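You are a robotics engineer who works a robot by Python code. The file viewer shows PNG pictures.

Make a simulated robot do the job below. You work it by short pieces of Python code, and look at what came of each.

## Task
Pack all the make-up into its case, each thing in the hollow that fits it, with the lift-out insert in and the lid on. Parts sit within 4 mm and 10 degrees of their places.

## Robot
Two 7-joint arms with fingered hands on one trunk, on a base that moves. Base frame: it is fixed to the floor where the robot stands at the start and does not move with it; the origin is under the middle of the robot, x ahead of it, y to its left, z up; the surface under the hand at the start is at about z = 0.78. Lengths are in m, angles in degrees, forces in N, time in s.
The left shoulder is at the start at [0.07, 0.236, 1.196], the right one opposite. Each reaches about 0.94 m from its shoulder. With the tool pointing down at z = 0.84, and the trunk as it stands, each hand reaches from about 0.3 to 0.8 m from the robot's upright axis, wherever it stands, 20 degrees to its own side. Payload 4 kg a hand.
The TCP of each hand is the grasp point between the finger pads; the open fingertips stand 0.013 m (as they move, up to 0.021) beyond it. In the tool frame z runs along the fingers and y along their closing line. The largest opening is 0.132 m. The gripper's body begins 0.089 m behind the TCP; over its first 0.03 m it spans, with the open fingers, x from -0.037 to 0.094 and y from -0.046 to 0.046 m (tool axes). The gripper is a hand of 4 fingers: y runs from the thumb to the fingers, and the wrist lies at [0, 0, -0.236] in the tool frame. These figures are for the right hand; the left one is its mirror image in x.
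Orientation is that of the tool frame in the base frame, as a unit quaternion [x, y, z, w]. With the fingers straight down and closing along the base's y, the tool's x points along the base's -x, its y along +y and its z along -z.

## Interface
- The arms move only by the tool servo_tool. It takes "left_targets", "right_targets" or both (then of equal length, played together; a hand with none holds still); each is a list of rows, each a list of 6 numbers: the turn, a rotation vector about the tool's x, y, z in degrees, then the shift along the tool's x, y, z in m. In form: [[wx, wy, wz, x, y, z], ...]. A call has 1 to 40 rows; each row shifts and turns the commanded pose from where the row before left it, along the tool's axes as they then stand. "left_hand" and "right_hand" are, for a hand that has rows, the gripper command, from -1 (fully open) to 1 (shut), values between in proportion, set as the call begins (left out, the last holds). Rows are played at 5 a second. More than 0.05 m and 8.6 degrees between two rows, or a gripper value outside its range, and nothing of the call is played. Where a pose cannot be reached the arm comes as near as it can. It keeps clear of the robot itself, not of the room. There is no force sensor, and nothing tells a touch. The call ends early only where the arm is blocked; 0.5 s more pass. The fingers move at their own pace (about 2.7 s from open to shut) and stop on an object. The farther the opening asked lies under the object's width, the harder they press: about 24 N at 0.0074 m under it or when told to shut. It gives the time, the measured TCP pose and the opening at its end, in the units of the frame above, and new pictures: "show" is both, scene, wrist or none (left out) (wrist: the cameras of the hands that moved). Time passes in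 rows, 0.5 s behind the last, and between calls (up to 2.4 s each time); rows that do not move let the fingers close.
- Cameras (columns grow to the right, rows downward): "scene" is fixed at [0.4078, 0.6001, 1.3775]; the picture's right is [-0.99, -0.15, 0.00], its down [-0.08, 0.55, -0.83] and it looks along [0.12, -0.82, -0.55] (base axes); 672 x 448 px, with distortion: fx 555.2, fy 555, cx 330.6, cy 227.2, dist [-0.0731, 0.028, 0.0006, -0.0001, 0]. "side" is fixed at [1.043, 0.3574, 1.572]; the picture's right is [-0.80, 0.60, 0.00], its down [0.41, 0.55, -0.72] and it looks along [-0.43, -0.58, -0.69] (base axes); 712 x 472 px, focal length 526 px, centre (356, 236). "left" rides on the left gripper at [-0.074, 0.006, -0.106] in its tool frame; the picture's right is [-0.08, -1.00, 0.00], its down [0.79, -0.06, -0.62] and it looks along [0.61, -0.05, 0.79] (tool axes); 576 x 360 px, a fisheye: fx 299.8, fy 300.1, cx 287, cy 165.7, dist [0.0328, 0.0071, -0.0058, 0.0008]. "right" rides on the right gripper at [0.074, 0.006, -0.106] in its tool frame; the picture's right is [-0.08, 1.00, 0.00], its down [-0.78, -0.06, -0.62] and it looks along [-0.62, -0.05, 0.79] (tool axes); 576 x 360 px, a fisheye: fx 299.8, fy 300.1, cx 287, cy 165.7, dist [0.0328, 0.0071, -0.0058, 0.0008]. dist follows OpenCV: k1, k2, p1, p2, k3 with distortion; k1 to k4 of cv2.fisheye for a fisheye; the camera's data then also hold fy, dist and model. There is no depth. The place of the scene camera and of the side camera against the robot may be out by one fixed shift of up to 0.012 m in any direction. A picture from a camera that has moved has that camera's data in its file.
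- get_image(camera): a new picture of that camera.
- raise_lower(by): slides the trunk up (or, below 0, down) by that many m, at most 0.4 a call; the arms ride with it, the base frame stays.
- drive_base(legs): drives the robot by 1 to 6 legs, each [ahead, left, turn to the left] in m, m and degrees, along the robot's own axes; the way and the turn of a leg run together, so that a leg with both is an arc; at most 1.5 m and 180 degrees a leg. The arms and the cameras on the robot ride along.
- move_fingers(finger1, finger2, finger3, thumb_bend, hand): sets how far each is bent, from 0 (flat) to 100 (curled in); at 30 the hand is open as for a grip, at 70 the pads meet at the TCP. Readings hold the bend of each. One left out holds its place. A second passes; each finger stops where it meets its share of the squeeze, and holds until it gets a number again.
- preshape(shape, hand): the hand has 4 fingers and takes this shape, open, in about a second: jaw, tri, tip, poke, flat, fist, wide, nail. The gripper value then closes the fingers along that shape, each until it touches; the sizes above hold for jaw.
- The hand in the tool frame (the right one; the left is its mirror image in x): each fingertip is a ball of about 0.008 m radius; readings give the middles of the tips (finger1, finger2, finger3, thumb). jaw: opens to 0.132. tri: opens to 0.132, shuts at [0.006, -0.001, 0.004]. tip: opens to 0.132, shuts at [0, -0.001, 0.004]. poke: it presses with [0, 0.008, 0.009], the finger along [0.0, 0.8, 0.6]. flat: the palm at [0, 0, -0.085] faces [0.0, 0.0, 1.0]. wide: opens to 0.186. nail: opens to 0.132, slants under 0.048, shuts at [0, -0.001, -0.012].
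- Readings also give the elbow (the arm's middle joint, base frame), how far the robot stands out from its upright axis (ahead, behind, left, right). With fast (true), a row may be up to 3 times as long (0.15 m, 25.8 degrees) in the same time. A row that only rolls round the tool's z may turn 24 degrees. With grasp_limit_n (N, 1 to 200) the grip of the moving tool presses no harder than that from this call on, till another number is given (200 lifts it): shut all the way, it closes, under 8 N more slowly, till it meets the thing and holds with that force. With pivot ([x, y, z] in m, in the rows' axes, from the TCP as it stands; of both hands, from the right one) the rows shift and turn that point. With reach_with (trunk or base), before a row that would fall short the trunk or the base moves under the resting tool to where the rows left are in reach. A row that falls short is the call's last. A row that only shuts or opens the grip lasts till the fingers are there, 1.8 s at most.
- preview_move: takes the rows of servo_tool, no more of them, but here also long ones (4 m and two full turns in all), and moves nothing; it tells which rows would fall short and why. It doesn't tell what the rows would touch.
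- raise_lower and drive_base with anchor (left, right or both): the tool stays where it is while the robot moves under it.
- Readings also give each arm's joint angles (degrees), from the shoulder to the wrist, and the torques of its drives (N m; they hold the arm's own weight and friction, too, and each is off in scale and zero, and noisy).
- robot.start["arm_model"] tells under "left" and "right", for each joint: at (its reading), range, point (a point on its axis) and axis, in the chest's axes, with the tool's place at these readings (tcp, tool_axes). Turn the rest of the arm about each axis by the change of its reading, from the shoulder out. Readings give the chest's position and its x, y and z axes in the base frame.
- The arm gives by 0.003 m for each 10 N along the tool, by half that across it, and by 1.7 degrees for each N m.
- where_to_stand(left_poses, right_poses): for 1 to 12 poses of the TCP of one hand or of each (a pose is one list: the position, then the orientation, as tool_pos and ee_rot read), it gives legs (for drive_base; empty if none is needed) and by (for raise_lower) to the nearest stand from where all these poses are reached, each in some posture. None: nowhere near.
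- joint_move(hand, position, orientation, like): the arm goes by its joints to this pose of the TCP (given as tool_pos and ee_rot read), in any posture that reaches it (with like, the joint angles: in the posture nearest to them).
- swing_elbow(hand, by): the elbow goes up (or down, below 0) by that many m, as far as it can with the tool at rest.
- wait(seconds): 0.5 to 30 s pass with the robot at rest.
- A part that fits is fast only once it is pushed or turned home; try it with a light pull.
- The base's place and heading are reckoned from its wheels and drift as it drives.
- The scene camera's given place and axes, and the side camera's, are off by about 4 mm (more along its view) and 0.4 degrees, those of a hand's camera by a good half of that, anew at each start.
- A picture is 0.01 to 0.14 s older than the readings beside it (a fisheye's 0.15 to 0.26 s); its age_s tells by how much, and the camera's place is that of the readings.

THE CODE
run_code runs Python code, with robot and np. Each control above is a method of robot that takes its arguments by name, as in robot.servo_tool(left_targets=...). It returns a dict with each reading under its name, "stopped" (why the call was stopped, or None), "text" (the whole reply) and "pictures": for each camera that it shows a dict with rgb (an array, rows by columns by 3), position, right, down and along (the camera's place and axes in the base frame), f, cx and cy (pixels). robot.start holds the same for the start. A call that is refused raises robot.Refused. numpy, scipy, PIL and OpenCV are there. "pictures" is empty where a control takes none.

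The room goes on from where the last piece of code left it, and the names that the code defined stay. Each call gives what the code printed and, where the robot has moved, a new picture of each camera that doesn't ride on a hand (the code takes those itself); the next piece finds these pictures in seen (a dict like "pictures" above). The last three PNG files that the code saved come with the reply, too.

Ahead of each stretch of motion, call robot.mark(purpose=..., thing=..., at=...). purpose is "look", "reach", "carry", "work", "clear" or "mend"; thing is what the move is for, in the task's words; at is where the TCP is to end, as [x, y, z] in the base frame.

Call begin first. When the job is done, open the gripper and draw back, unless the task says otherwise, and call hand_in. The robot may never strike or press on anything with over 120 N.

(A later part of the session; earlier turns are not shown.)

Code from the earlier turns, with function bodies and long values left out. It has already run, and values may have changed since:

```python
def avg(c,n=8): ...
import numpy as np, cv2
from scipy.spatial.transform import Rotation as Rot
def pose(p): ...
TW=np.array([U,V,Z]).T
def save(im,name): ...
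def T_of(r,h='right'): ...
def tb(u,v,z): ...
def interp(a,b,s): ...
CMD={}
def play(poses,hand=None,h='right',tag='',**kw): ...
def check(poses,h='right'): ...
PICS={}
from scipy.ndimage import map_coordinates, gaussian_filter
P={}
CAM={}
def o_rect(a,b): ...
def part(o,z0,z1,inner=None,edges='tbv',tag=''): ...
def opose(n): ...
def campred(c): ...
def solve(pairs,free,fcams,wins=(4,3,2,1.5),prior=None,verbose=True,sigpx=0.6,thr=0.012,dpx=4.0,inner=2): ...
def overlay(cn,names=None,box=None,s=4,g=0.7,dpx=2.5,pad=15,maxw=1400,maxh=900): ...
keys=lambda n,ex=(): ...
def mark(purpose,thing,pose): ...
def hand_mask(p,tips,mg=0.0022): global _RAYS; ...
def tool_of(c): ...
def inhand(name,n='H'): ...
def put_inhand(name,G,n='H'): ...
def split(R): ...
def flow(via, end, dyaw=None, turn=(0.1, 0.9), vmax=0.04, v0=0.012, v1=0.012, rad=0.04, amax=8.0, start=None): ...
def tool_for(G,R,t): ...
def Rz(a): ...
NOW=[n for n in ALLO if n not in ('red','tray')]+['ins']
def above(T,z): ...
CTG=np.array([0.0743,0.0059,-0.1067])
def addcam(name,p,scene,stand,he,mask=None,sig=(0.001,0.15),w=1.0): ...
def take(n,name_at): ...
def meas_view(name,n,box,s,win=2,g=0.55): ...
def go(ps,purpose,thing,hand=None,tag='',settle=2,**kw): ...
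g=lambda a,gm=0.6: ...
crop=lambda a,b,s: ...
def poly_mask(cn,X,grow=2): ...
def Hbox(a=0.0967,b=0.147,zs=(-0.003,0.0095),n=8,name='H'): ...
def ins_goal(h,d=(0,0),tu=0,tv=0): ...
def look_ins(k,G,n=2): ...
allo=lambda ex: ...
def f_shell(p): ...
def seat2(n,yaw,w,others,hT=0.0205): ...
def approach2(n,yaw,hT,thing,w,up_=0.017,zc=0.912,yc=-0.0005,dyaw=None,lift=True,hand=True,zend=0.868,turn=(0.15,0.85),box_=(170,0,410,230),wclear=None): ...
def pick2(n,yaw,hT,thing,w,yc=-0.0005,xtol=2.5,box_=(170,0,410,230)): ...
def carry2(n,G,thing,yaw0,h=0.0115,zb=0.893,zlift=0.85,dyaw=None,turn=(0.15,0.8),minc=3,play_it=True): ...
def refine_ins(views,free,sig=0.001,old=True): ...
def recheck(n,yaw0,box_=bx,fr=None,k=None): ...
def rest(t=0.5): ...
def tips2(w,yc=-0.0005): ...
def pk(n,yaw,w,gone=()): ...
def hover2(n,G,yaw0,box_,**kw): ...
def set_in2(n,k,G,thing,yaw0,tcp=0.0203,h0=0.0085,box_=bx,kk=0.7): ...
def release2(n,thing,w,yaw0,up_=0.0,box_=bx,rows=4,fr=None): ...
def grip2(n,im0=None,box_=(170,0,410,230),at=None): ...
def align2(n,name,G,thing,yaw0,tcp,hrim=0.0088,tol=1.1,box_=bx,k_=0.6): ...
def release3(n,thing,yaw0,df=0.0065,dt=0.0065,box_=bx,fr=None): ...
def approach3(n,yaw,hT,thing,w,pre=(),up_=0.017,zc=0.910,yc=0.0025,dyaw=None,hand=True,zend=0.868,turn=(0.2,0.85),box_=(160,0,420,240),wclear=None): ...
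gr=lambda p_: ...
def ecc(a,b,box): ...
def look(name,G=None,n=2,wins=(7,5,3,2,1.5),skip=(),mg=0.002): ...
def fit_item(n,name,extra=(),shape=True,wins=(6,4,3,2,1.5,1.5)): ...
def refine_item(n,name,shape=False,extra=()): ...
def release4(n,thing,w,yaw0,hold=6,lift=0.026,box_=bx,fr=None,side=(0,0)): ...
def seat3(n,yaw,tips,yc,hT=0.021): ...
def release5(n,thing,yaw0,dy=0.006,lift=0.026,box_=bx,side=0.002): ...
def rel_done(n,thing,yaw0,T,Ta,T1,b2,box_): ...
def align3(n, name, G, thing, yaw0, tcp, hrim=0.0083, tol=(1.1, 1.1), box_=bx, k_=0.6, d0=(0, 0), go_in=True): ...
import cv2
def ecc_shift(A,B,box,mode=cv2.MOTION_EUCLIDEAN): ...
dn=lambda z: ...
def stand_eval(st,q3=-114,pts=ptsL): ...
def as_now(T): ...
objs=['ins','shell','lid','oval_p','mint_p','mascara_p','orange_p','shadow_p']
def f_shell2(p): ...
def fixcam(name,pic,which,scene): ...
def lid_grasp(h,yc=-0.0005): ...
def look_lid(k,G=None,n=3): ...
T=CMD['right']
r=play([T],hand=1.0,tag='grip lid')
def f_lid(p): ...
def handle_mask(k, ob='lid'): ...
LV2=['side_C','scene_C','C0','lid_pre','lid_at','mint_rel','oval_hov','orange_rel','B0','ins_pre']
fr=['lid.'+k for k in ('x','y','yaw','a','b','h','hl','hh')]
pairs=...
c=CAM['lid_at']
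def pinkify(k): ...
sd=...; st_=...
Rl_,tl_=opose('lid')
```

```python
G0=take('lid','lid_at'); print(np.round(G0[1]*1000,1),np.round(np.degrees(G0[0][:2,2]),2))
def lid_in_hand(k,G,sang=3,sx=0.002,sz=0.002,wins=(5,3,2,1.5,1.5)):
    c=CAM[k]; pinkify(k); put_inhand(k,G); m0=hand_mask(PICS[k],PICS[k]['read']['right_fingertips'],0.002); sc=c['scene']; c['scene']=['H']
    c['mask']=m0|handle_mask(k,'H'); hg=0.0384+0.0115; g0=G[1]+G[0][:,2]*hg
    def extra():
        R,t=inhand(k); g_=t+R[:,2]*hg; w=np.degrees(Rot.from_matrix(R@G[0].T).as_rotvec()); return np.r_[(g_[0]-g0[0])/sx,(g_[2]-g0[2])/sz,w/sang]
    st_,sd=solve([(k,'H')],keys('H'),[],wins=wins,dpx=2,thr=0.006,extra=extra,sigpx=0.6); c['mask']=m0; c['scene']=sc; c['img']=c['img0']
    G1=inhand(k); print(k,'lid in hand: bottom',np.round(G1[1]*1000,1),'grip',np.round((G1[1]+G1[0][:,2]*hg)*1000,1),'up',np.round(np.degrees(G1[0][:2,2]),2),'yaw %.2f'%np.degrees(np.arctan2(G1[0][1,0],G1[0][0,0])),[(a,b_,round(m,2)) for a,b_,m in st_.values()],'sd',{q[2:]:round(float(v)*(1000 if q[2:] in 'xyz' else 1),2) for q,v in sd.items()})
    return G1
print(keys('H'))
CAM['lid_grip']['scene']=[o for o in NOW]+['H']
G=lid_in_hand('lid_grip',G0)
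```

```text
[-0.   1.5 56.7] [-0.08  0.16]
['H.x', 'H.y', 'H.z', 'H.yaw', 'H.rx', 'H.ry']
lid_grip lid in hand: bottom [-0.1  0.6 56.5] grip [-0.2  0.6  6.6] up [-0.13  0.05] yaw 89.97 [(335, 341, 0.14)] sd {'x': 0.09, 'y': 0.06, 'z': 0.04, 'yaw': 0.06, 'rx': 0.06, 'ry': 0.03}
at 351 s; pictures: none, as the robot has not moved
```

```python
T=CMD['right']; up_=lambda z,du=0,dv=0:(T[0],T[1]+tb(du,dv,z))
ps=[up_(0.004),up_(0.013,-0.001,0.001),up_(0.027,-0.004,0.003),up_(0.041,-0.008,0.006),up_(0.048,-0.010,0.008)]
r=go(ps,'carry','lid',tag='lift lid'); print(np.round(np.array(r['right_fingertips'])*1000,1).tolist(),r['right_joint torques'],np.round(np.array(r['right_elbow'])@TW,3))
c=look_lid('lid_up',G); G1=lid_in_hand('lid_up',G)
save(overlay('lid_up',['H'],(0,0,576,360),2.6,g=0.65,maxw=1900,maxh=1200),'a.png')
```

```text
lift lid t=352.8 read-cmd mm [ 2.6 -1.   0.3] deg [-0.03  0.05  0.09] open 0.0135 q [77.5, 72.5, -116.1, 51.4, -56.4, 19.7, 11.5] chest z 1.3768
{"right joints allow a turn about the tool's z of": [170.0, -190.0]}
[[23.4, 14.7, 5.1], [0.3, 13.5, 5.1], [-23.6, 14.0, 4.9], [0.0, -14.0, 3.6]] [13.42, 3.05, 6.82, -2.67, -0.12, -0.02, 0.03] [ 0.592 -0.3    1.338]
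lid_up cam in read tool [  74.6    4.2 -107. ] in cmd tool [  72.     3.3 -107.4] rot [0.08 0.12 0.05]
lid_up lid in hand: bottom [-0.9 -0.9 55.9] grip [-0.3  1.   6.1] up [0.76 2.16] yaw 89.90 [(334, 341, 0.12)] sd {'x': 0.08, 'y': 0.06, 'z': 0.04, 'yaw': 0.06, 'rx': 0.06, 'ry': 0.03}
at 353 s; pictures: scene, side, a.png
```

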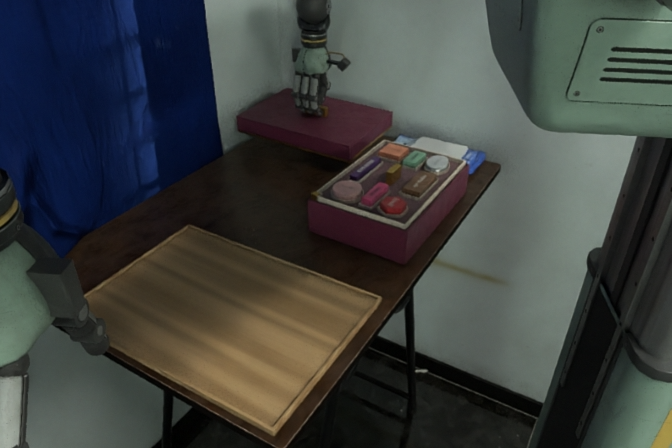

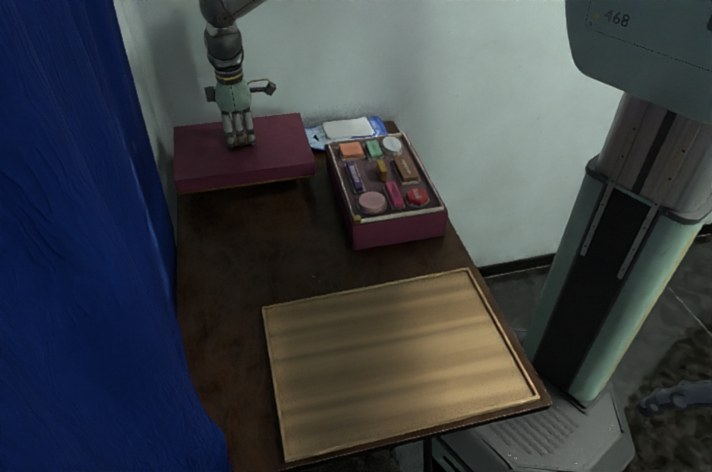

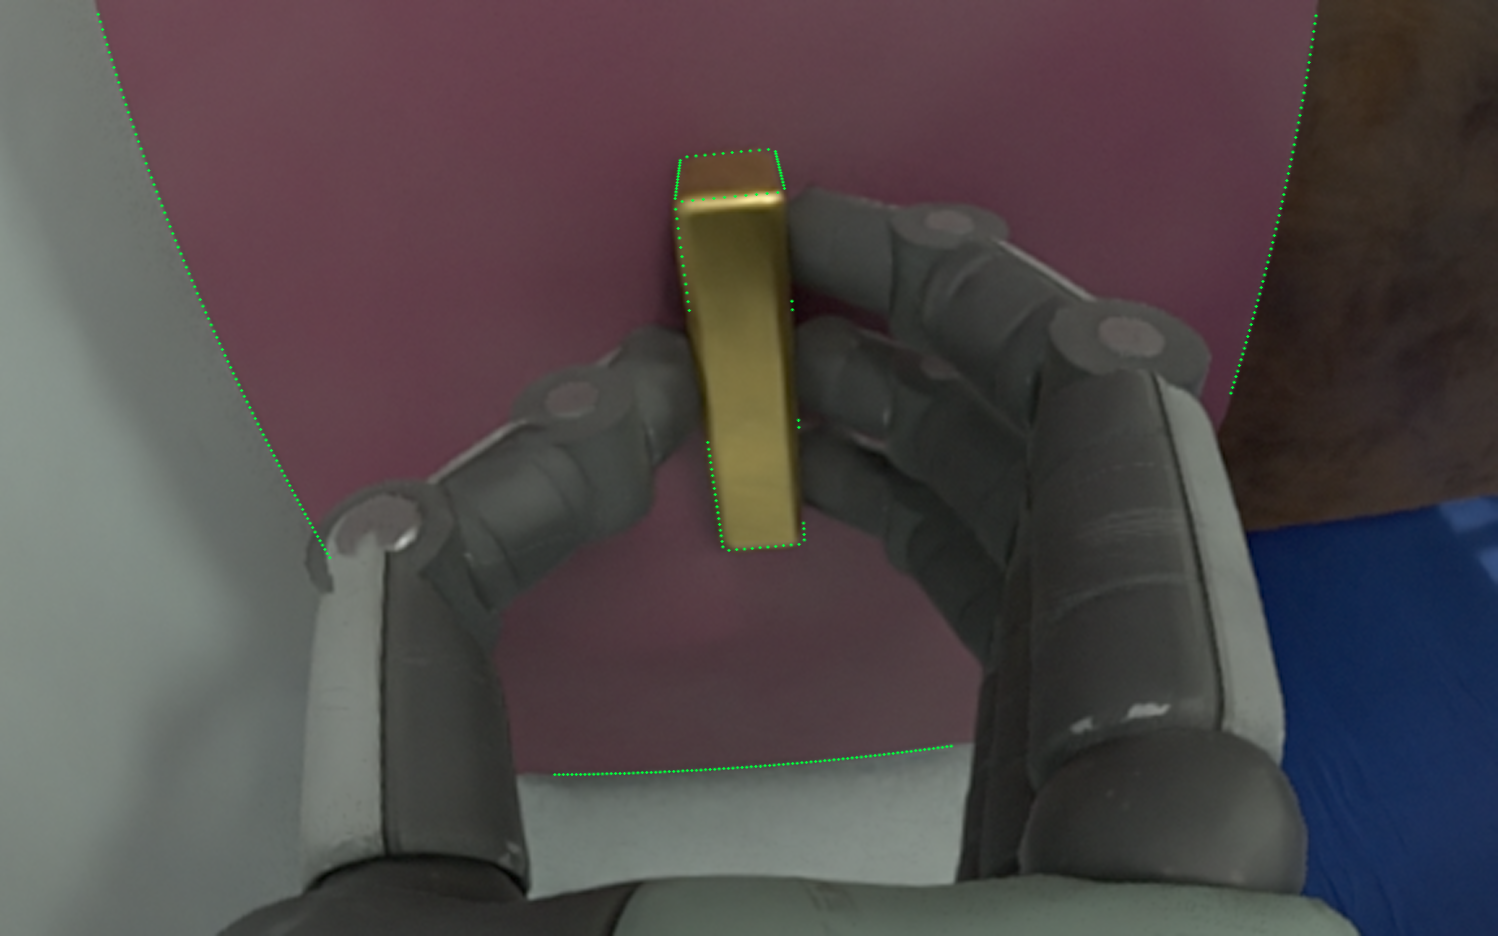

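```python
G=G1
rows=[]
for k in CAM:
    if k in PICS and CAM[k]['stand']=='B' and PICS[k].get('cmd') is not None and not PICS[k].get('contact') and k.endswith(('_hov','_rim','_rim1','_rel')) and not k.startswith('ins'):
        Rt_,pt_=tool_of(CAM[k]); Rc_,pc_=PICS[k]['cmd']; rr_=PICS[k]['read']
        rows.append((round(split(Rc_)[0]),*((pt_-pc_@TW)*1000),*np.degrees(Rot.from_matrix(Rt_@(TW.T@Rc_).T).as_rotvec()),*((CAM[k]['C']-campred(CAM[k])[1])*1000),*np.degrees(Rot.from_matrix(CAM[k]['R']@campred(CAM[k])[0].T).as_rotvec())))
rows=np.array(rows)
for y in (-90,0,90):
    s=rows[np.abs(rows[:,0]-y)<35]; print(y,len(s),'true-cmd',np.round(s[:,1:7].mean(0),2),'sd',np.round(s[:,1:7].std(0),2),'| true-pred',np.round(s[:,7:].mean(0),2),'sd',np.round(s[:,7:].std(0),2))
def fixed_fit(tag,Hpose,masks,free=('x','y','z','yaw','rx','ry'),wins=(3,2,1.5,1.5),n=4,extra=None):
    for w in ('side','scene'):
        k=w+'_'+tag; addcam(k,avg(w,n),['shell','ins','tray','H'],w,w,sig=(0.006,0.4)); CAM[k]['R'],CAM[k]['C']=CAM[w+'_C']['R'].copy(),CAM[w+'_C']['C'].copy()
        m=np.zeros(CAM[k]['img'].shape[:2],bool)
        for (x0,y0,x1,y1) in masks[w]: m[y0:y1,x0:x1]=True
        CAM[k]['mask']=m
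    return refix(tag,free,wins,extra)
def refix(tag,free=('x','y','z','yaw','rx','ry'),wins=(3,2,1.5,1.5),extra=None,cams=('side','scene')):
    R0,t0=opose('H'); st_,sd=solve([(w+'_'+tag,'H') for w in cams],['H.'+q for q in free],[],wins=wins,dpx=1.5,thr=0.005,extra=extra); R1,t1=opose('H')
    print('fixed cams: shift mm',np.round((t1-t0)*1000,1),'turn',np.round(np.degrees(Rot.from_matrix(R1@R0.T).as_rotvec()),2),[(a,b_,round(m,2)) for a,b_,m in st_.values()],{q[2:]:round(float(v)*(1000 if q[2:] in 'xyz' else 1),2) for q,v in sd.items()}); return R1,t1
put_inhand('lid_up',G)
fixed_fit('up',None,dict(side=[(215,0,280,150)],scene=[(285,0,355,118)]))
save(np.vstack([meas_view('side_up','H',(160,100,335,205),7),meas_view('scene_up','H',(228,80,403,175),7)]),'a.png')
```

```text
-90 3 true-cmd [-5.16 -2.38  1.13 -0.12 -0.05 -0.08] sd [0.2  0.69 0.37 0.03 0.2  0.15] | true-pred [-2.05 -0.64  1.32  0.03 -0.12 -0.04] sd [0.38 0.7  0.25 0.01 0.08 0.05]
0 7 true-cmd [-3.73 -1.84  1.13 -0.14 -0.17 -0.09] sd [0.58 0.56 0.55 0.06 0.12 0.1 ] | true-pred [-1.14  0.58  0.87 -0.09  0.25 -0.02] sd [0.49 0.46 0.39 0.09 0.09 0.03]
90 7 true-cmd [-2.41 -2.25  1.2   0.2  -0.37 -0.01] sd [0.43 0.98 0.37 0.2  0.11 0.1 ] | true-pred [-0.96 -0.18  0.88 -0.03  0.01  0.05] sd [0.25 0.7  0.73 0.15 0.08 0.18]
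fixed cams: shift mm [0.4 1.2 0. ] turn [ 0.09 -0.02  0.02] [(494, 506, 0.35), (600, 661, 0.44)] {'x': 0.17, 'y': 0.4, 'z': 0.23, 'yaw': 0.1, 'rx': 0.08, 'ry': 0.07}
at 353 s; pictures: a.png
```

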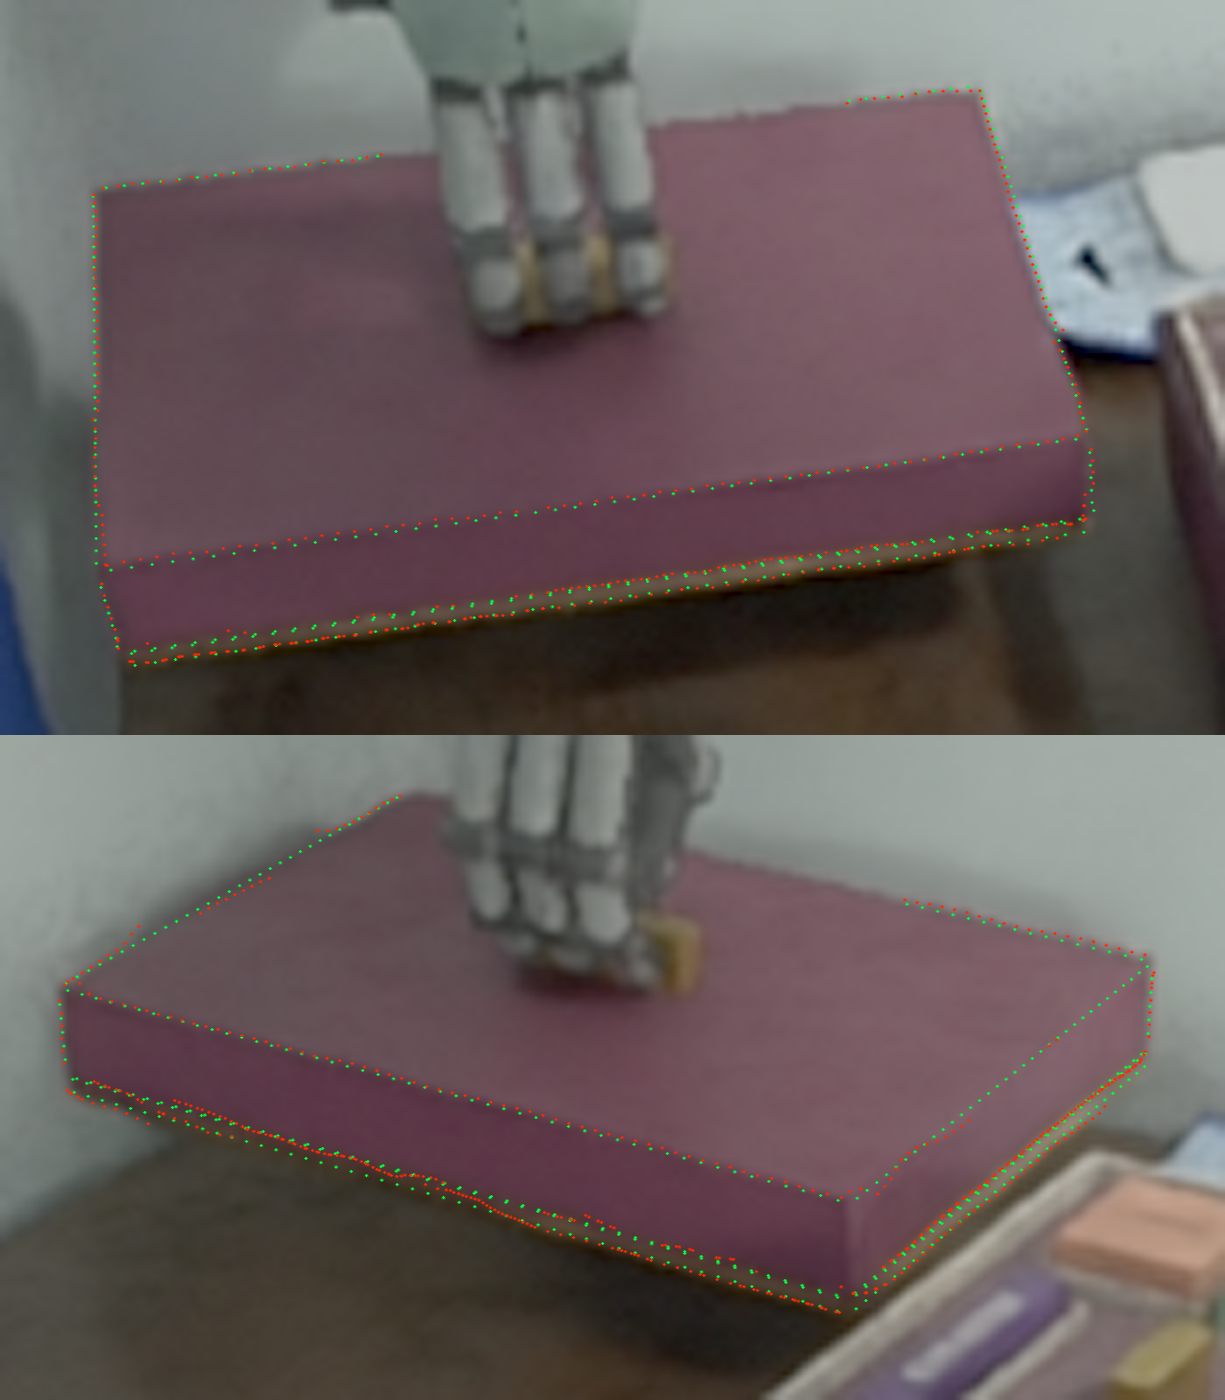

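```python
ZW=P['g.zc']+P['case.h']; print('wall top',ZW)
def lid_goal(h,d=(0,0),tu=0,tv=0,G_=None,dyaw=0):
    # lid's lower edge h over the wall's top; tu/tv: degrees by which the +u / +v side is lower
    Rh=Rz(P['case.yaw']); t=np.array([P['case.x'],P['case.y'],ZW])
    R=Rh@Rot.from_euler('xy',[-tv,tu],degrees=True).as_matrix()@Rz(180+dyaw)
    return tool_for(G_ or G,R,t+Rh@np.array([d[0],d[1],h]))
BC=np.array([-0.0005,-0.0053,0.0]); WC=np.array([0.05,-0.15,-0.27])
def cmdC(Tg,b=None,w=None):
    b=BC if b is None else b; w=WC if w is None else w
    return TW@Rot.from_rotvec(-np.radians(w)).as_matrix()@Tg[0], TW@(Tg[1]-b)
def lid_pts(T,b=None,n=10):
    R,p=TW.T@T[0],T[1]@TW+(BC if b is None else b); Rg=R@G[0]; t=R@G[1]+p
    s=np.linspace(-1,1,2*n+1); pts=np.array([(x*0.108,y*0.1585,0) for x in s for y in s if abs(x)==1 or abs(y)==1]); return pts@Rg.T+t
T=cmdC(lid_goal(0.017)); T0=CMD['right']; zt=T[1][2]+0.027
ps=flow([tb(0.815,-0.335,zt-0.004),tb(0.70,-0.245,zt),above(T,zt)],T,turn=(0.22,0.8),vmax=0.03,v0=0.008,v1=0.006,rad=0.03,amax=7)
print(len(ps),check(ps)[:60])
Ri,ti=opose('ins')
for q in ps:
    X=lid_pts(q); L=(X-ti)@Ri
    over=(np.abs(L[:,0])<0.11)&(np.abs(L[:,1])<0.16); hd=(np.abs(L[:,0])<0.02)&(np.abs(L[:,1])<0.035)
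    print(np.round(q[1]@TW,3),'yaw %5.1f'%split(q[0])[0],'min v %.3f max u %.3f low %.3f'%(X[:,1].min(),X[:,0].max(),X[:,2].min()),'over case %s'%(np.round(X[over,2].min(),3) if over.any() else '-'),'handle %s'%(np.round(X[hd,2].min(),3) if hd.any() else '-'))
```

```text
wall top 0.8511658805724507
22 every row is in reach
[ 0.838 -0.352  0.896] yaw   0.3 min v -0.467 max u 0.998 low 0.835 over case - handle -
[ 0.831 -0.347  0.912] yaw   0.3 min v -0.462 max u 0.991 low 0.851 over case - handle -
[ 0.819 -0.338  0.934] yaw   0.3 min v -0.453 max u 0.979 low 0.872 over case - handle -
[ 0.799 -0.323  0.947] yaw   0.3 min v -0.438 max u 0.959 low 0.885 over case 0.885 handle -
[ 0.778 -0.306  0.948] yaw   6.1 min v -0.436 max u 0.948 low 0.887 over case 0.887 handle -
[ 0.763 -0.294  0.949] yaw  12.7 min v -0.440 max u 0.941 low 0.888 over case 0.888 handle -
[ 0.749 -0.284  0.949] yaw  19.4 min v -0.444 max u 0.935 low 0.889 over case 0.889 handle -
[ 0.737 -0.274  0.95 ] yaw  26.1 min v -0.446 max u 0.927 low 0.890 over case 0.89 handle -
[ 0.726 -0.265  0.95 ] yaw  32.8 min v -0.447 max u 0.917 low 0.891 over case 0.891 handle -
[ 0.714 -0.257  0.951] yaw  39.5 min v -0.446 max u 0.905 low 0.892 over case 0.892 handle -
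[ 0.703 -0.249  0.951] yaw  46.2 min v -0.443 max u 0.890 low 0.892 over case 0.892 handle -
[ 0.691 -0.242  0.951] yaw  52.9 min v -0.439 max u 0.871 low 0.893 over case 0.893 handle -
[ 0.678 -0.236  0.951] yaw  59.6 min v -0.432 max u 0.850 low 0.894 over case 0.894 handle -
[ 0.664 -0.231  0.951] yaw  66.3 min v -0.424 max u 0.825 low 0.894 over case 0.894 handle 0.894
[ 0.649 -0.225  0.951] yaw  73.0 min v -0.413 max u 0.797 low 0.894 over case 0.895 handle 0.895
[ 0.632 -0.219  0.951] yaw  79.7 min v -0.398 max u 0.765 low 0.895 over case 0.895 handle 0.895
[ 0.612 -0.21   0.951] yaw  86.4 min v -0.380 max u 0.727 low 0.895 over case 0.895 handle -
[ 0.585 -0.2    0.951] yaw  89.5 min v -0.365 max u 0.693 low 0.895 over case 0.895 handle -
[ 0.561 -0.191  0.95 ] yaw  89.5 min v -0.355 max u 0.669 low 0.894 over case 0.894 handle -
[ 0.545 -0.184  0.943] yaw  89.5 min v -0.349 max u 0.653 low 0.887 over case 0.887 handle -
[ 0.544 -0.184  0.931] yaw  89.5 min v -0.348 max u 0.651 low 0.874 over case 0.874 handle -
[ 0.544 -0.184  0.924] yaw  89.5 min v -0.348 max u 0.651 low 0.868 over case 0.868 handle -
at 353 s; pictures: scene, side
```

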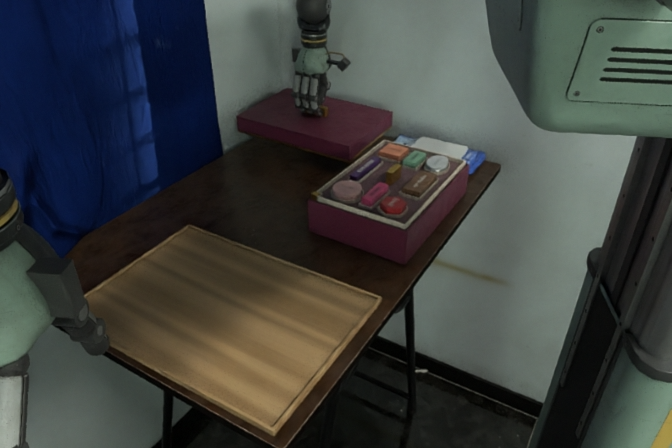

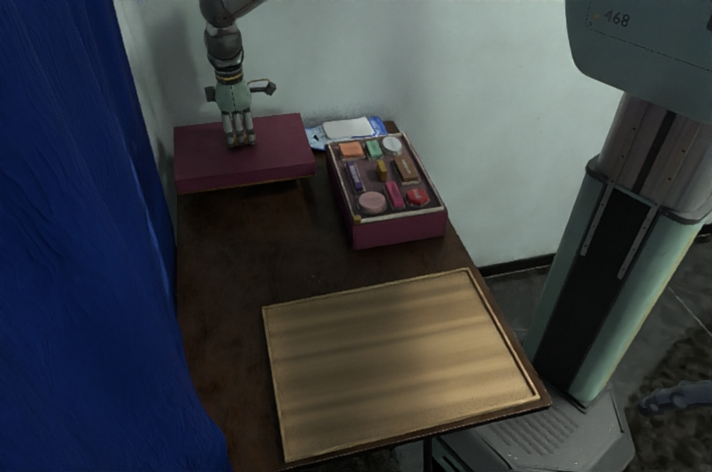

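```python
T=cmdC(lid_goal(0.021)); zt=T[1][2]+0.025
ps=flow([tb(0.817,-0.337,zt-0.004),tb(0.70,-0.245,zt),above(T,zt)],T,turn=(0.22,0.8),vmax=0.026,v0=0.008,v1=0.006,rad=0.025,amax=7)
r=go(ps,'carry','lid',tag='hover lid',settle=3); print(np.round(np.array(r['right_fingertips'])*1000,1).tolist(),r['right_joint torques'],np.round(np.array(r['right_elbow'])@TW,3),r['stopped'])
def vs_case(label=''):
    R,t=opose('H'); Rh=Rz(P['case.yaw']); d=(t-[P['case.x'],P['case.y'],ZW])@Rh; Rr=Rh.T@R@Rz(-180); up=Rr[:,2]
    yaw=np.degrees(np.arctan2(Rr[1,0],Rr[0,0])); print(label,'lid vs case mm',np.round(d*1000,1),'yaw %.2f'%yaw,'+u low %.2f, +v low %.2f'%tuple(np.degrees(up[:2]))); return np.r_[d*1000,yaw,np.degrees(up[:2])]
MK=dict(side=[(345,0,425,160)],scene=[(365,0,440,158)])
c=look_lid('lid_hov',G); G1=lid_in_hand('lid_hov',G); put_inhand('lid_hov',G1); a1=vs_case('by readings:')
fixed_fit('hov',None,MK); a2=vs_case('by fixed cams:')
save(np.hstack([meas_view('side_hov','H',(315,100,465,260),6),meas_view('scene_hov','H',(300,110,480,270),5.4)][:1]+[np.zeros((1,1,3),np.uint8)][:0]),'a.png'); save(meas_view('scene_hov','H',(300,110,480,270),6),'b.png')
save(overlay('lid_hov',['H','tray'],(0,0,576,360),2.6,g=0.65,maxw=1900,maxh=1200),'c.png')
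```

```text
hover lid t=358.8 read-cmd mm [ 0.8 -0.4 -0.6] deg [-0.26 -0.03 -0.1 ] open 0.0137 q [80.8, 104.2, -115.8, 134.5, -64.5, -20.5, -38.4] chest z 1.3759
{"right joints allow a turn about the tool's z of": [210.0, -130.0]}
[[23.4, 12.5, 4.9], [0.3, 13.5, 5.1], [-23.6, 14.0, 4.9], [0.0, -14.0, 3.6]] [2.68, 0.55, 7.47, 2.95, -0.24, -0.08, 0.08] [ 0.432 -0.4    1.372] None
lid_hov cam in read tool [  73.9    5.5 -107.2] in cmd tool [  74.3    4.  -106.6] rot [-0.19  0.13 -0.06]
lid_hov lid in hand: bottom [-0.4 -1.3 56.1] grip [-0.2  0.4  6.2] up [0.31 1.98] yaw 89.78 [(324, 342, 0.15)] sd {'x': 0.06, 'y': 0.12, 'z': 0.04, 'yaw': 0.07, 'rx': 0.03, 'ry': 0.07}
by readings: lid vs case mm [-0.9 -1.7 20.6] yaw 0.13 +u low 0.37, +v low 0.45
fixed cams: shift mm [-0.2  0.5  0.5] turn [-0.11 -0.41 -0.05] [(646, 719, 0.47), (817, 844, 0.45)] {'x': 0.1, 'y': 0.26, 'z': 0.15, 'yaw': 0.05, 'rx': 0.06, 'ry': 0.09}
by fixed cams: lid vs case mm [-1.1 -1.2 21.1] yaw 0.08 +u low -0.05, +v low 0.55
at 359 s; pictures: scene, side, a.png, b.png, c.png
```

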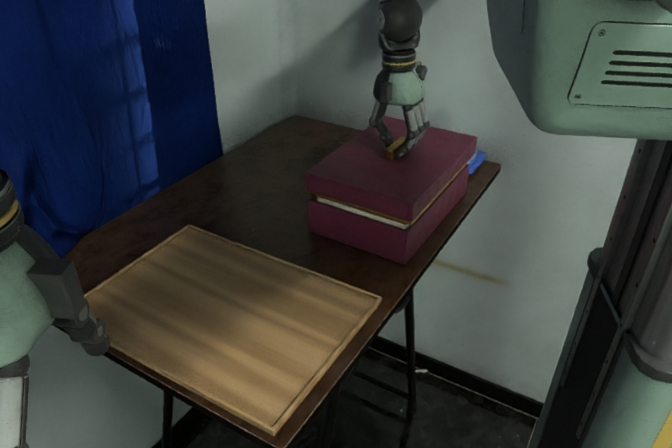

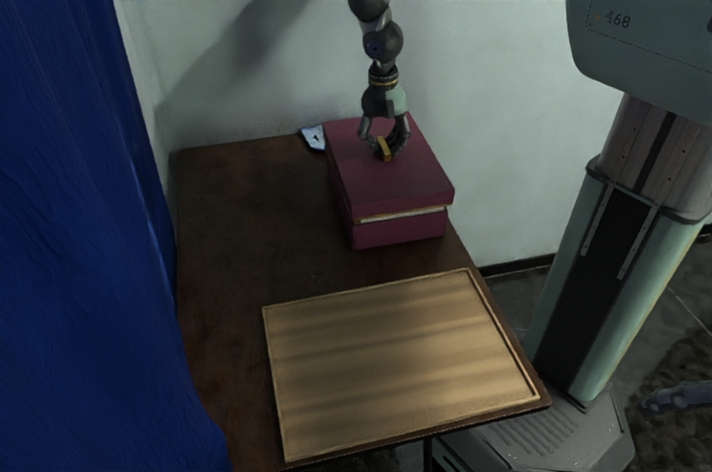

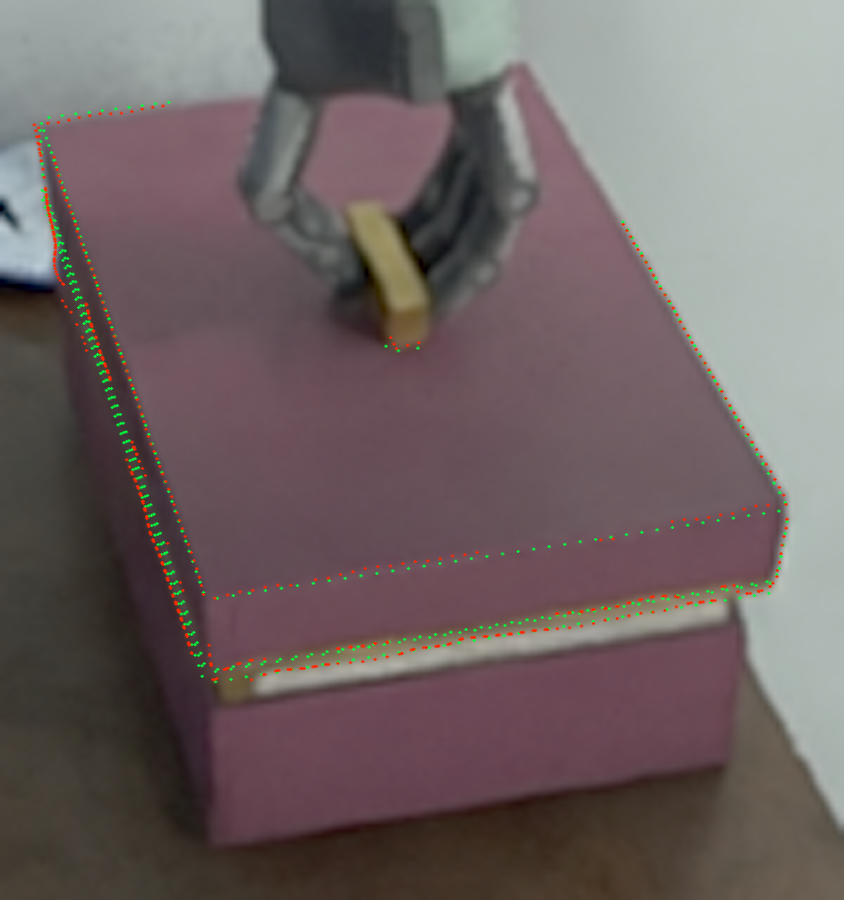

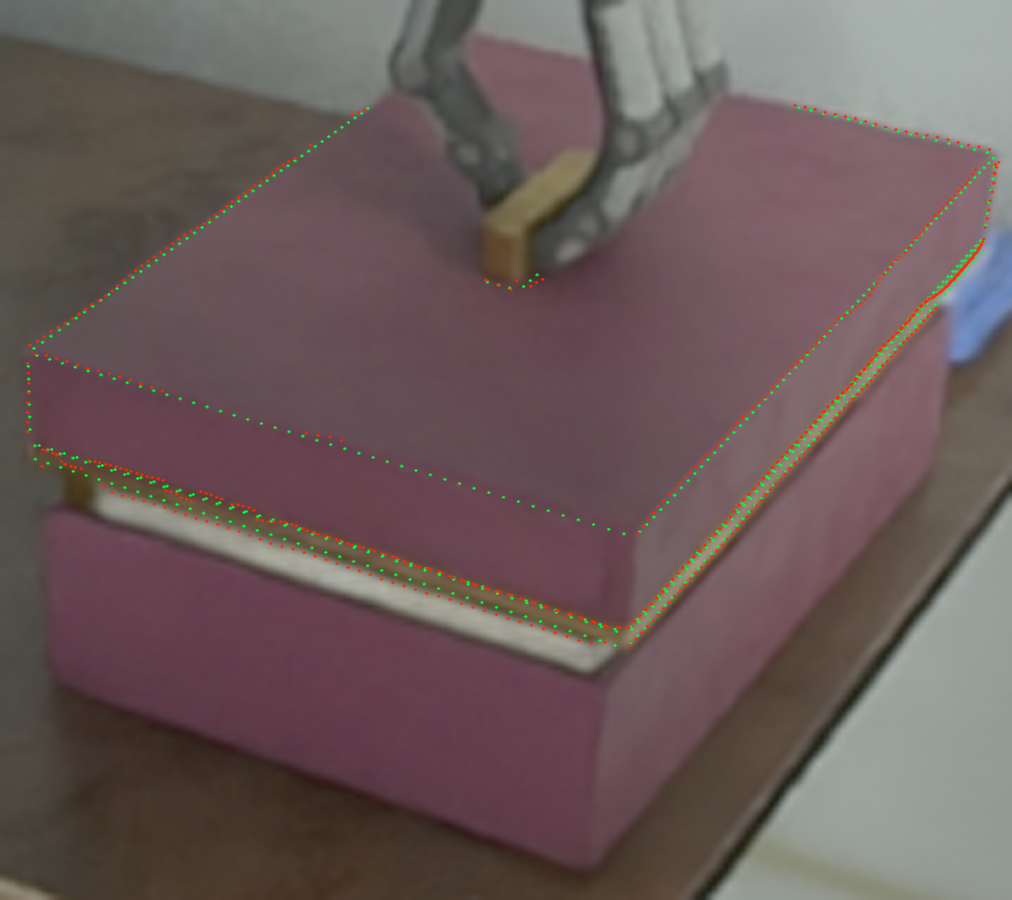

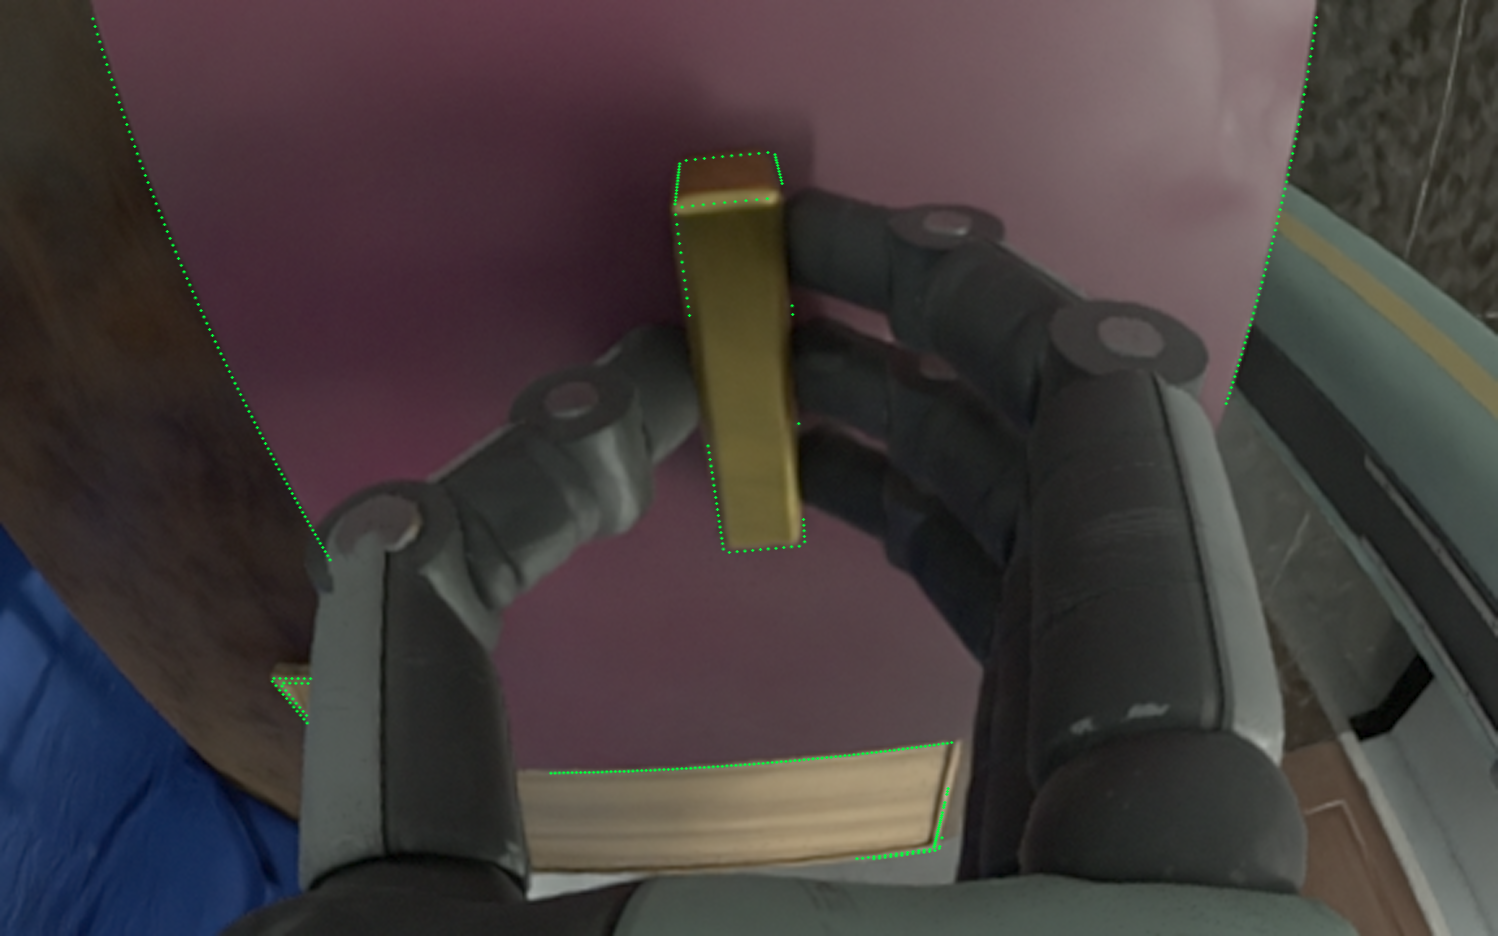

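```python
G=G1
def fuse(a1,a2,w=0.55):
    a=(1-w)*a1+w*a2; Tt=lid_goal(a[2]/1000,a[:2]/1000,a[4],a[5],dyaw=a[3]); Rc_,pc_=CMD['right']
    b=Tt[1]-pc_@TW; wv=np.degrees(Rot.from_matrix(Tt[0]@(TW.T@Rc_).T).as_rotvec()); print('fused',np.round(a,2),'true-cmd',np.round(b*1000,1),np.round(wv,2)); return b,wv
b,wv=fuse(a1,a2); BC=0.75*b+0.25*BC; WC=0.7*wv+0.3*WC; print(BC*1000,WC)
T1=cmdC(lid_goal(0.0015,(-0.002,0.002),tu=-1.2,tv=1.0)); T0=CMD['right']
Tm=cmdC(lid_goal(0.010,(-0.0018,0.0018),tu=-1.1,tv=0.95))
ps=[interp(T0,Tm,0.45),Tm,interp(Tm,T1,0.6),T1]
r=go(ps,'carry','lid',tag='lid corner',settle=2); print(np.round(np.array(r['right_fingertips'])*1000,1).tolist(),r['right_joint torques'],r['stopped'])
def lid_check(tag,G,contact=False,pics=True,sang=3):
    k='lid_'+tag; c=look_lid(k,G); PICS[k]['contact']=contact; G1=lid_in_hand(k,G,sang=sang); put_inhand(k,G1); a1=vs_case('by readings:')
    fixed_fit(tag,None,MK); a2=vs_case('by fixed cams:')
    if pics:
        save(np.hstack([g(crop(CAM['side_'+tag]['rgbf'],(320,140,460,255),7),0.6),g(crop(CAM['scene_'+tag]['rgbf'],(300,135,480,270),5.6)[:0] if False else crop(CAM['side_'+tag]['rgbf'],(320,140,321,255),7),0.6)]),'a.png')
        save(g(crop(CAM['scene_'+tag]['rgbf'],(300,125,480,270),7),0.6),'b.png')
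    return G1,a1,a2
G1,a1,a2=lid_check('c1',G)
```

```text
fused [-1.03 -1.46 20.87  0.1   0.14  0.51] true-cmd [-2.  -6.2  0. ] [-0.01 -0.19 -0.29]
[-1.632 -5.969  0.028] [ 0.01  -0.178 -0.284]
lid corner t=360.1 read-cmd mm [0.2 0.4 3.9] deg [ 0.24 -0.   -0.23] open 0.0137 q [78.9, 102.4, -118.8, 134.2, -59.4, -24.8, -38.8] chest z 1.3769
{"right joints allow a turn about the tool's z of": [210.0, -130.0]}
[[23.4, 12.5, 4.9], [0.3, 13.5, 5.1], [-23.6, 14.0, 4.9], [-0.4, -14.2, 1.9]] [1.71, 1.18, 5.54, 2.73, 0.15, 0.0, 0.09] None
lid_c1 cam in read tool [  74.3    6.7 -107.6] in cmd tool [  74.1    6.7 -111.4] rot [ 0.17  0.1  -0.15]
lid_c1 lid in hand: bottom [-0.1 -2.6 55.2] grip [-0.1  0.7  5.4] up [0.02 3.9 ] yaw 89.78 [(332, 345, 0.12)] sd {'x': 0.07, 'y': 0.12, 'z': 0.04, 'yaw': 0.07, 'rx': 0.03, 'ry': 0.07}
by readings: lid vs case mm [-1.2  1.4  4.4] yaw 0.16 +u low -3.26, +v low 1.22
fixed cams: shift mm [0.1 0.7 1.9] turn [-0.05 -0.3  -0.01] [(676, 732, 0.29), (803, 868, 0.43)] {'x': 0.1, 'y': 0.26, 'z': 0.16, 'yaw': 0.05, 'rx': 0.06, 'ry': 0.09}
by fixed cams: lid vs case mm [-1.1  2.1  6.2] yaw 0.15 +u low -3.56, +v low 1.27
code112:4: RuntimeWarning: invalid value encountered in power
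  g=lambda a,gm=0.6: (255*(a/255.)**gm).astype(np.uint8)
code112:4: RuntimeWarning: invalid value encountered in cast
  g=lambda a,gm=0.6: (255*(a/255.)**gm).astype(np.uint8)
at 360 s; pictures: scene, side, a.png, b.png
```

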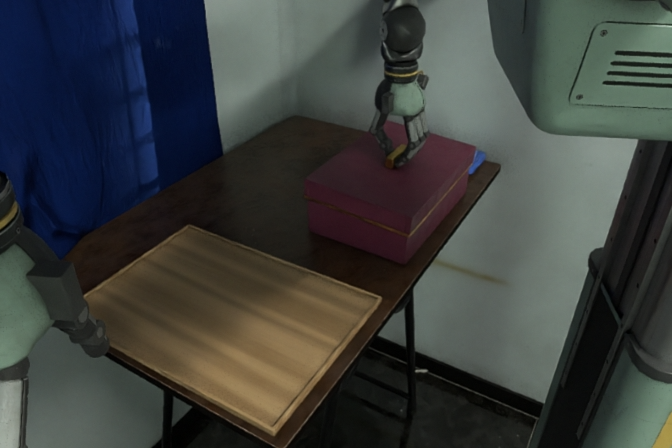

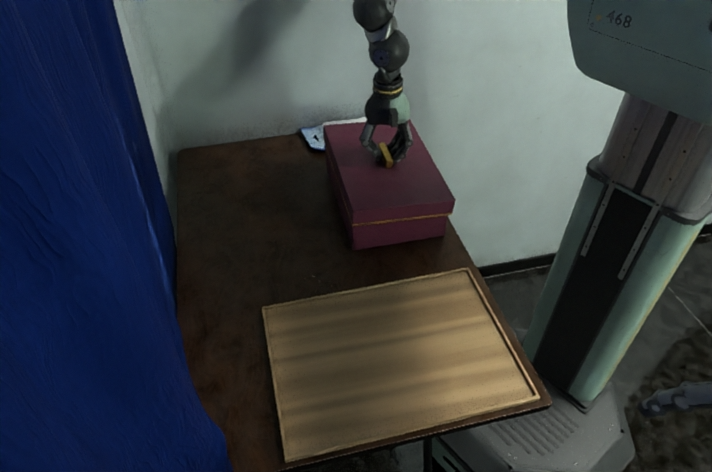

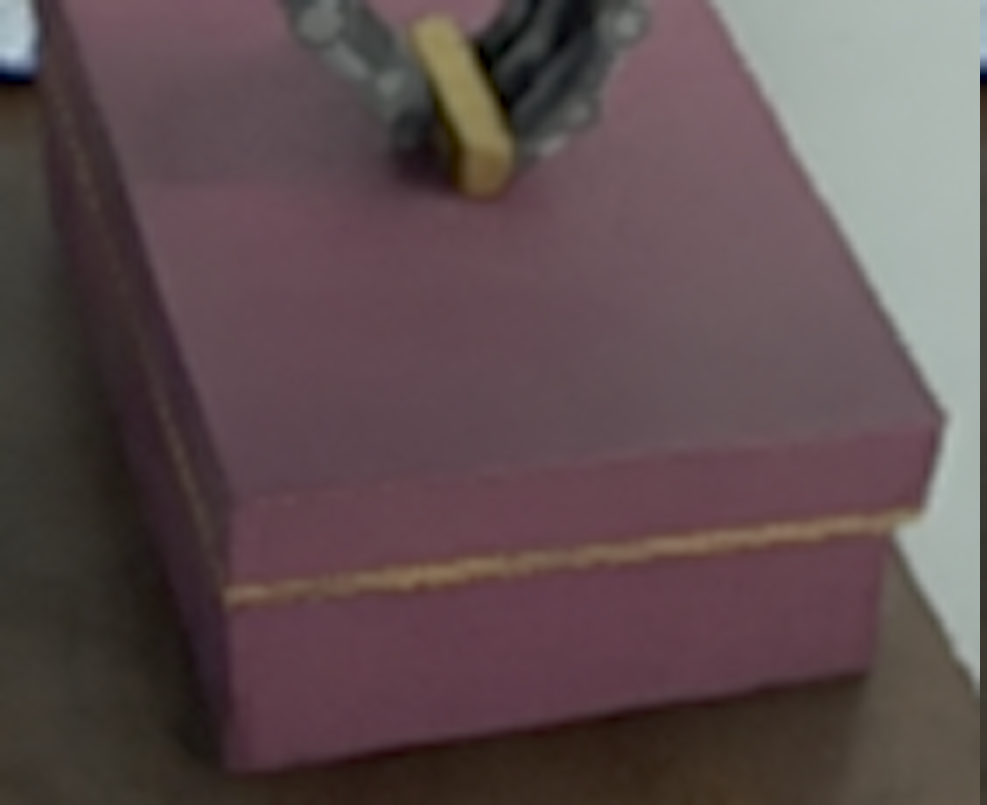

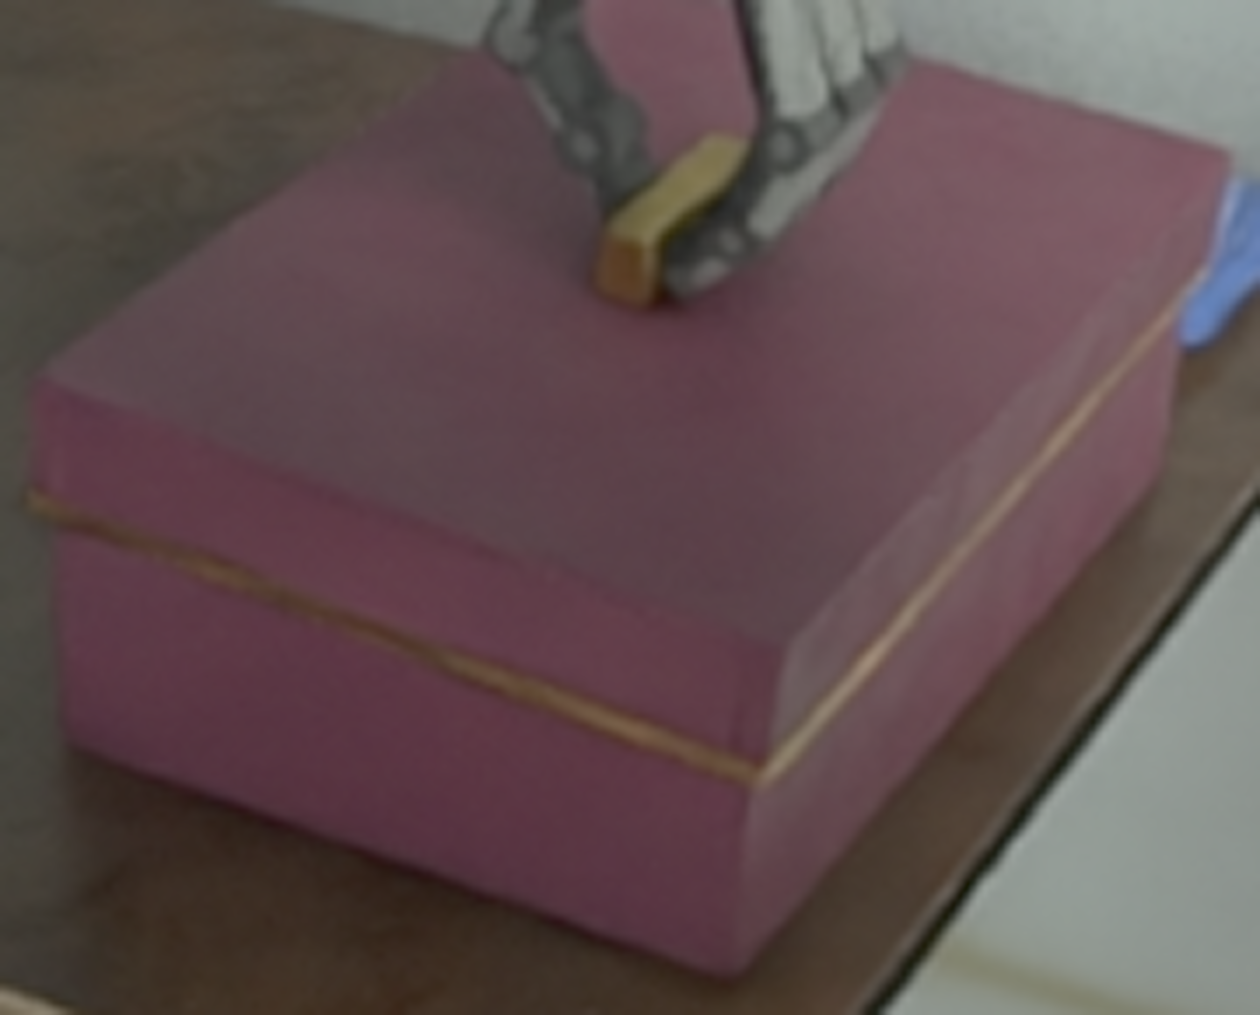

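```python
g=lambda a,gm=0.6: (255*(np.clip(a,0,255)/255.)**gm).astype(np.uint8)
def corners(a):
    out={}
    for nm,(x,y) in dict(pp=(1,1),mp=(-1,1),pm=(1,-1),mm=(-1,-1)).items(): out[nm]=round(a[2]-x*101*np.tan(np.radians(a[4]))-y*150.5*np.tan(np.radians(a[5])),1)
    out['key']=round(a[2]-98*np.tan(np.radians(a[4]))-137*np.tan(np.radians(a[5])),1),round(a[2]-98*np.tan(np.radians(a[4]))-148*np.tan(np.radians(a[5])),1); return out
def by_reading(k,G):
    p=dict(PICS[k]); Rt_,pt_=T_of(p['read'],'right'); Rc,Cc=pose(p)
    p['position']=0.5*np.array(p['position'])+0.5*(pt_+Rt_@CTG); p['contact']=True
    m=CAM[k]['mask']; addcam(k,p,CAM[k]['scene'],'C','r',mask=m); c=CAM[k]; c['R'],c['C']=campred(c); put_inhand(k,G); return vs_case('by readings alone:')
a1=by_reading('lid_c1',G1); print(corners(a1),corners(a2))
def case_moved(tag):
    for w,boxes in (('side',[(345,228,375,255),(425,222,452,245)]),('scene',[(303,215,335,245),(385,240,425,268),(445,185,475,215)])):
        print(w,[ecc_shift(CAM[w+'_C']['rgbf'],CAM[w+'_'+tag]['rgbf'],b_,cv2.MOTION_TRANSLATION)[:2] for b_ in boxes])
case_moved('c1')
print([(k,round(P['case.'+k]*1000,1)) for k in ('a','b','w','h','kw','kh','ki','ph')])
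for k in ('lid_hov','lid_c1'): print(k,PICS[k]['read']['right_joint torques'],PICS[k]['read']['right_joint angles'])
save(np.hstack([overlay('side_c1',['H','shell'],(320,140,460,255),6,g=0.6),overlay('scene_c1',['H','shell'],(300,125,480,270),6,g=0.6)[:690]]),'a.png')
```

```text
by readings alone: lid vs case mm [-1.2  1.6  6.5] yaw 0.16 +u low -3.26, +v low 1.22
{'pp': np.float64(9.1), 'mp': np.float64(-2.4), 'pm': np.float64(15.5), 'mm': np.float64(4.0), 'key': (np.float64(9.2), np.float64(9.0))} {'pp': np.float64(9.2), 'mp': np.float64(-3.4), 'pm': np.float64(15.9), 'mm': np.float64(3.3), 'key': (np.float64(9.3), np.float64(9.1))}
side [(0.997, array([-0.3 ,  0.03])), (0.996, array([-0.01,  0.08]))]
scene [(0.98, array([1.41, 0.54])), (0.989, array([-0.05,  0.06])), (0.96, array([-0.13,  0.19]))]
[('a', np.float64(197.0)), ('b', np.float64(296.4)), ('w', np.float64(4.6)), ('h', np.float64(64.5)), ('kw', np.float64(11.4)), ('kh', np.float64(76.1)), ('ki', np.float64(6.0)), ('ph', np.float64(60.2))]
lid_hov [2.68, 0.55, 7.47, 2.95, -0.24, -0.08, 0.08] [80.8, 104.2, -115.8, 134.5, -64.5, -20.5, -38.4]
lid_c1 [1.71, 1.18, 5.54, 2.73, 0.15, 0.0, 0.09] [78.9, 102.4, -118.8, 134.2, -59.4, -24.8, -38.8]
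at 360 s; pictures: a.png
```

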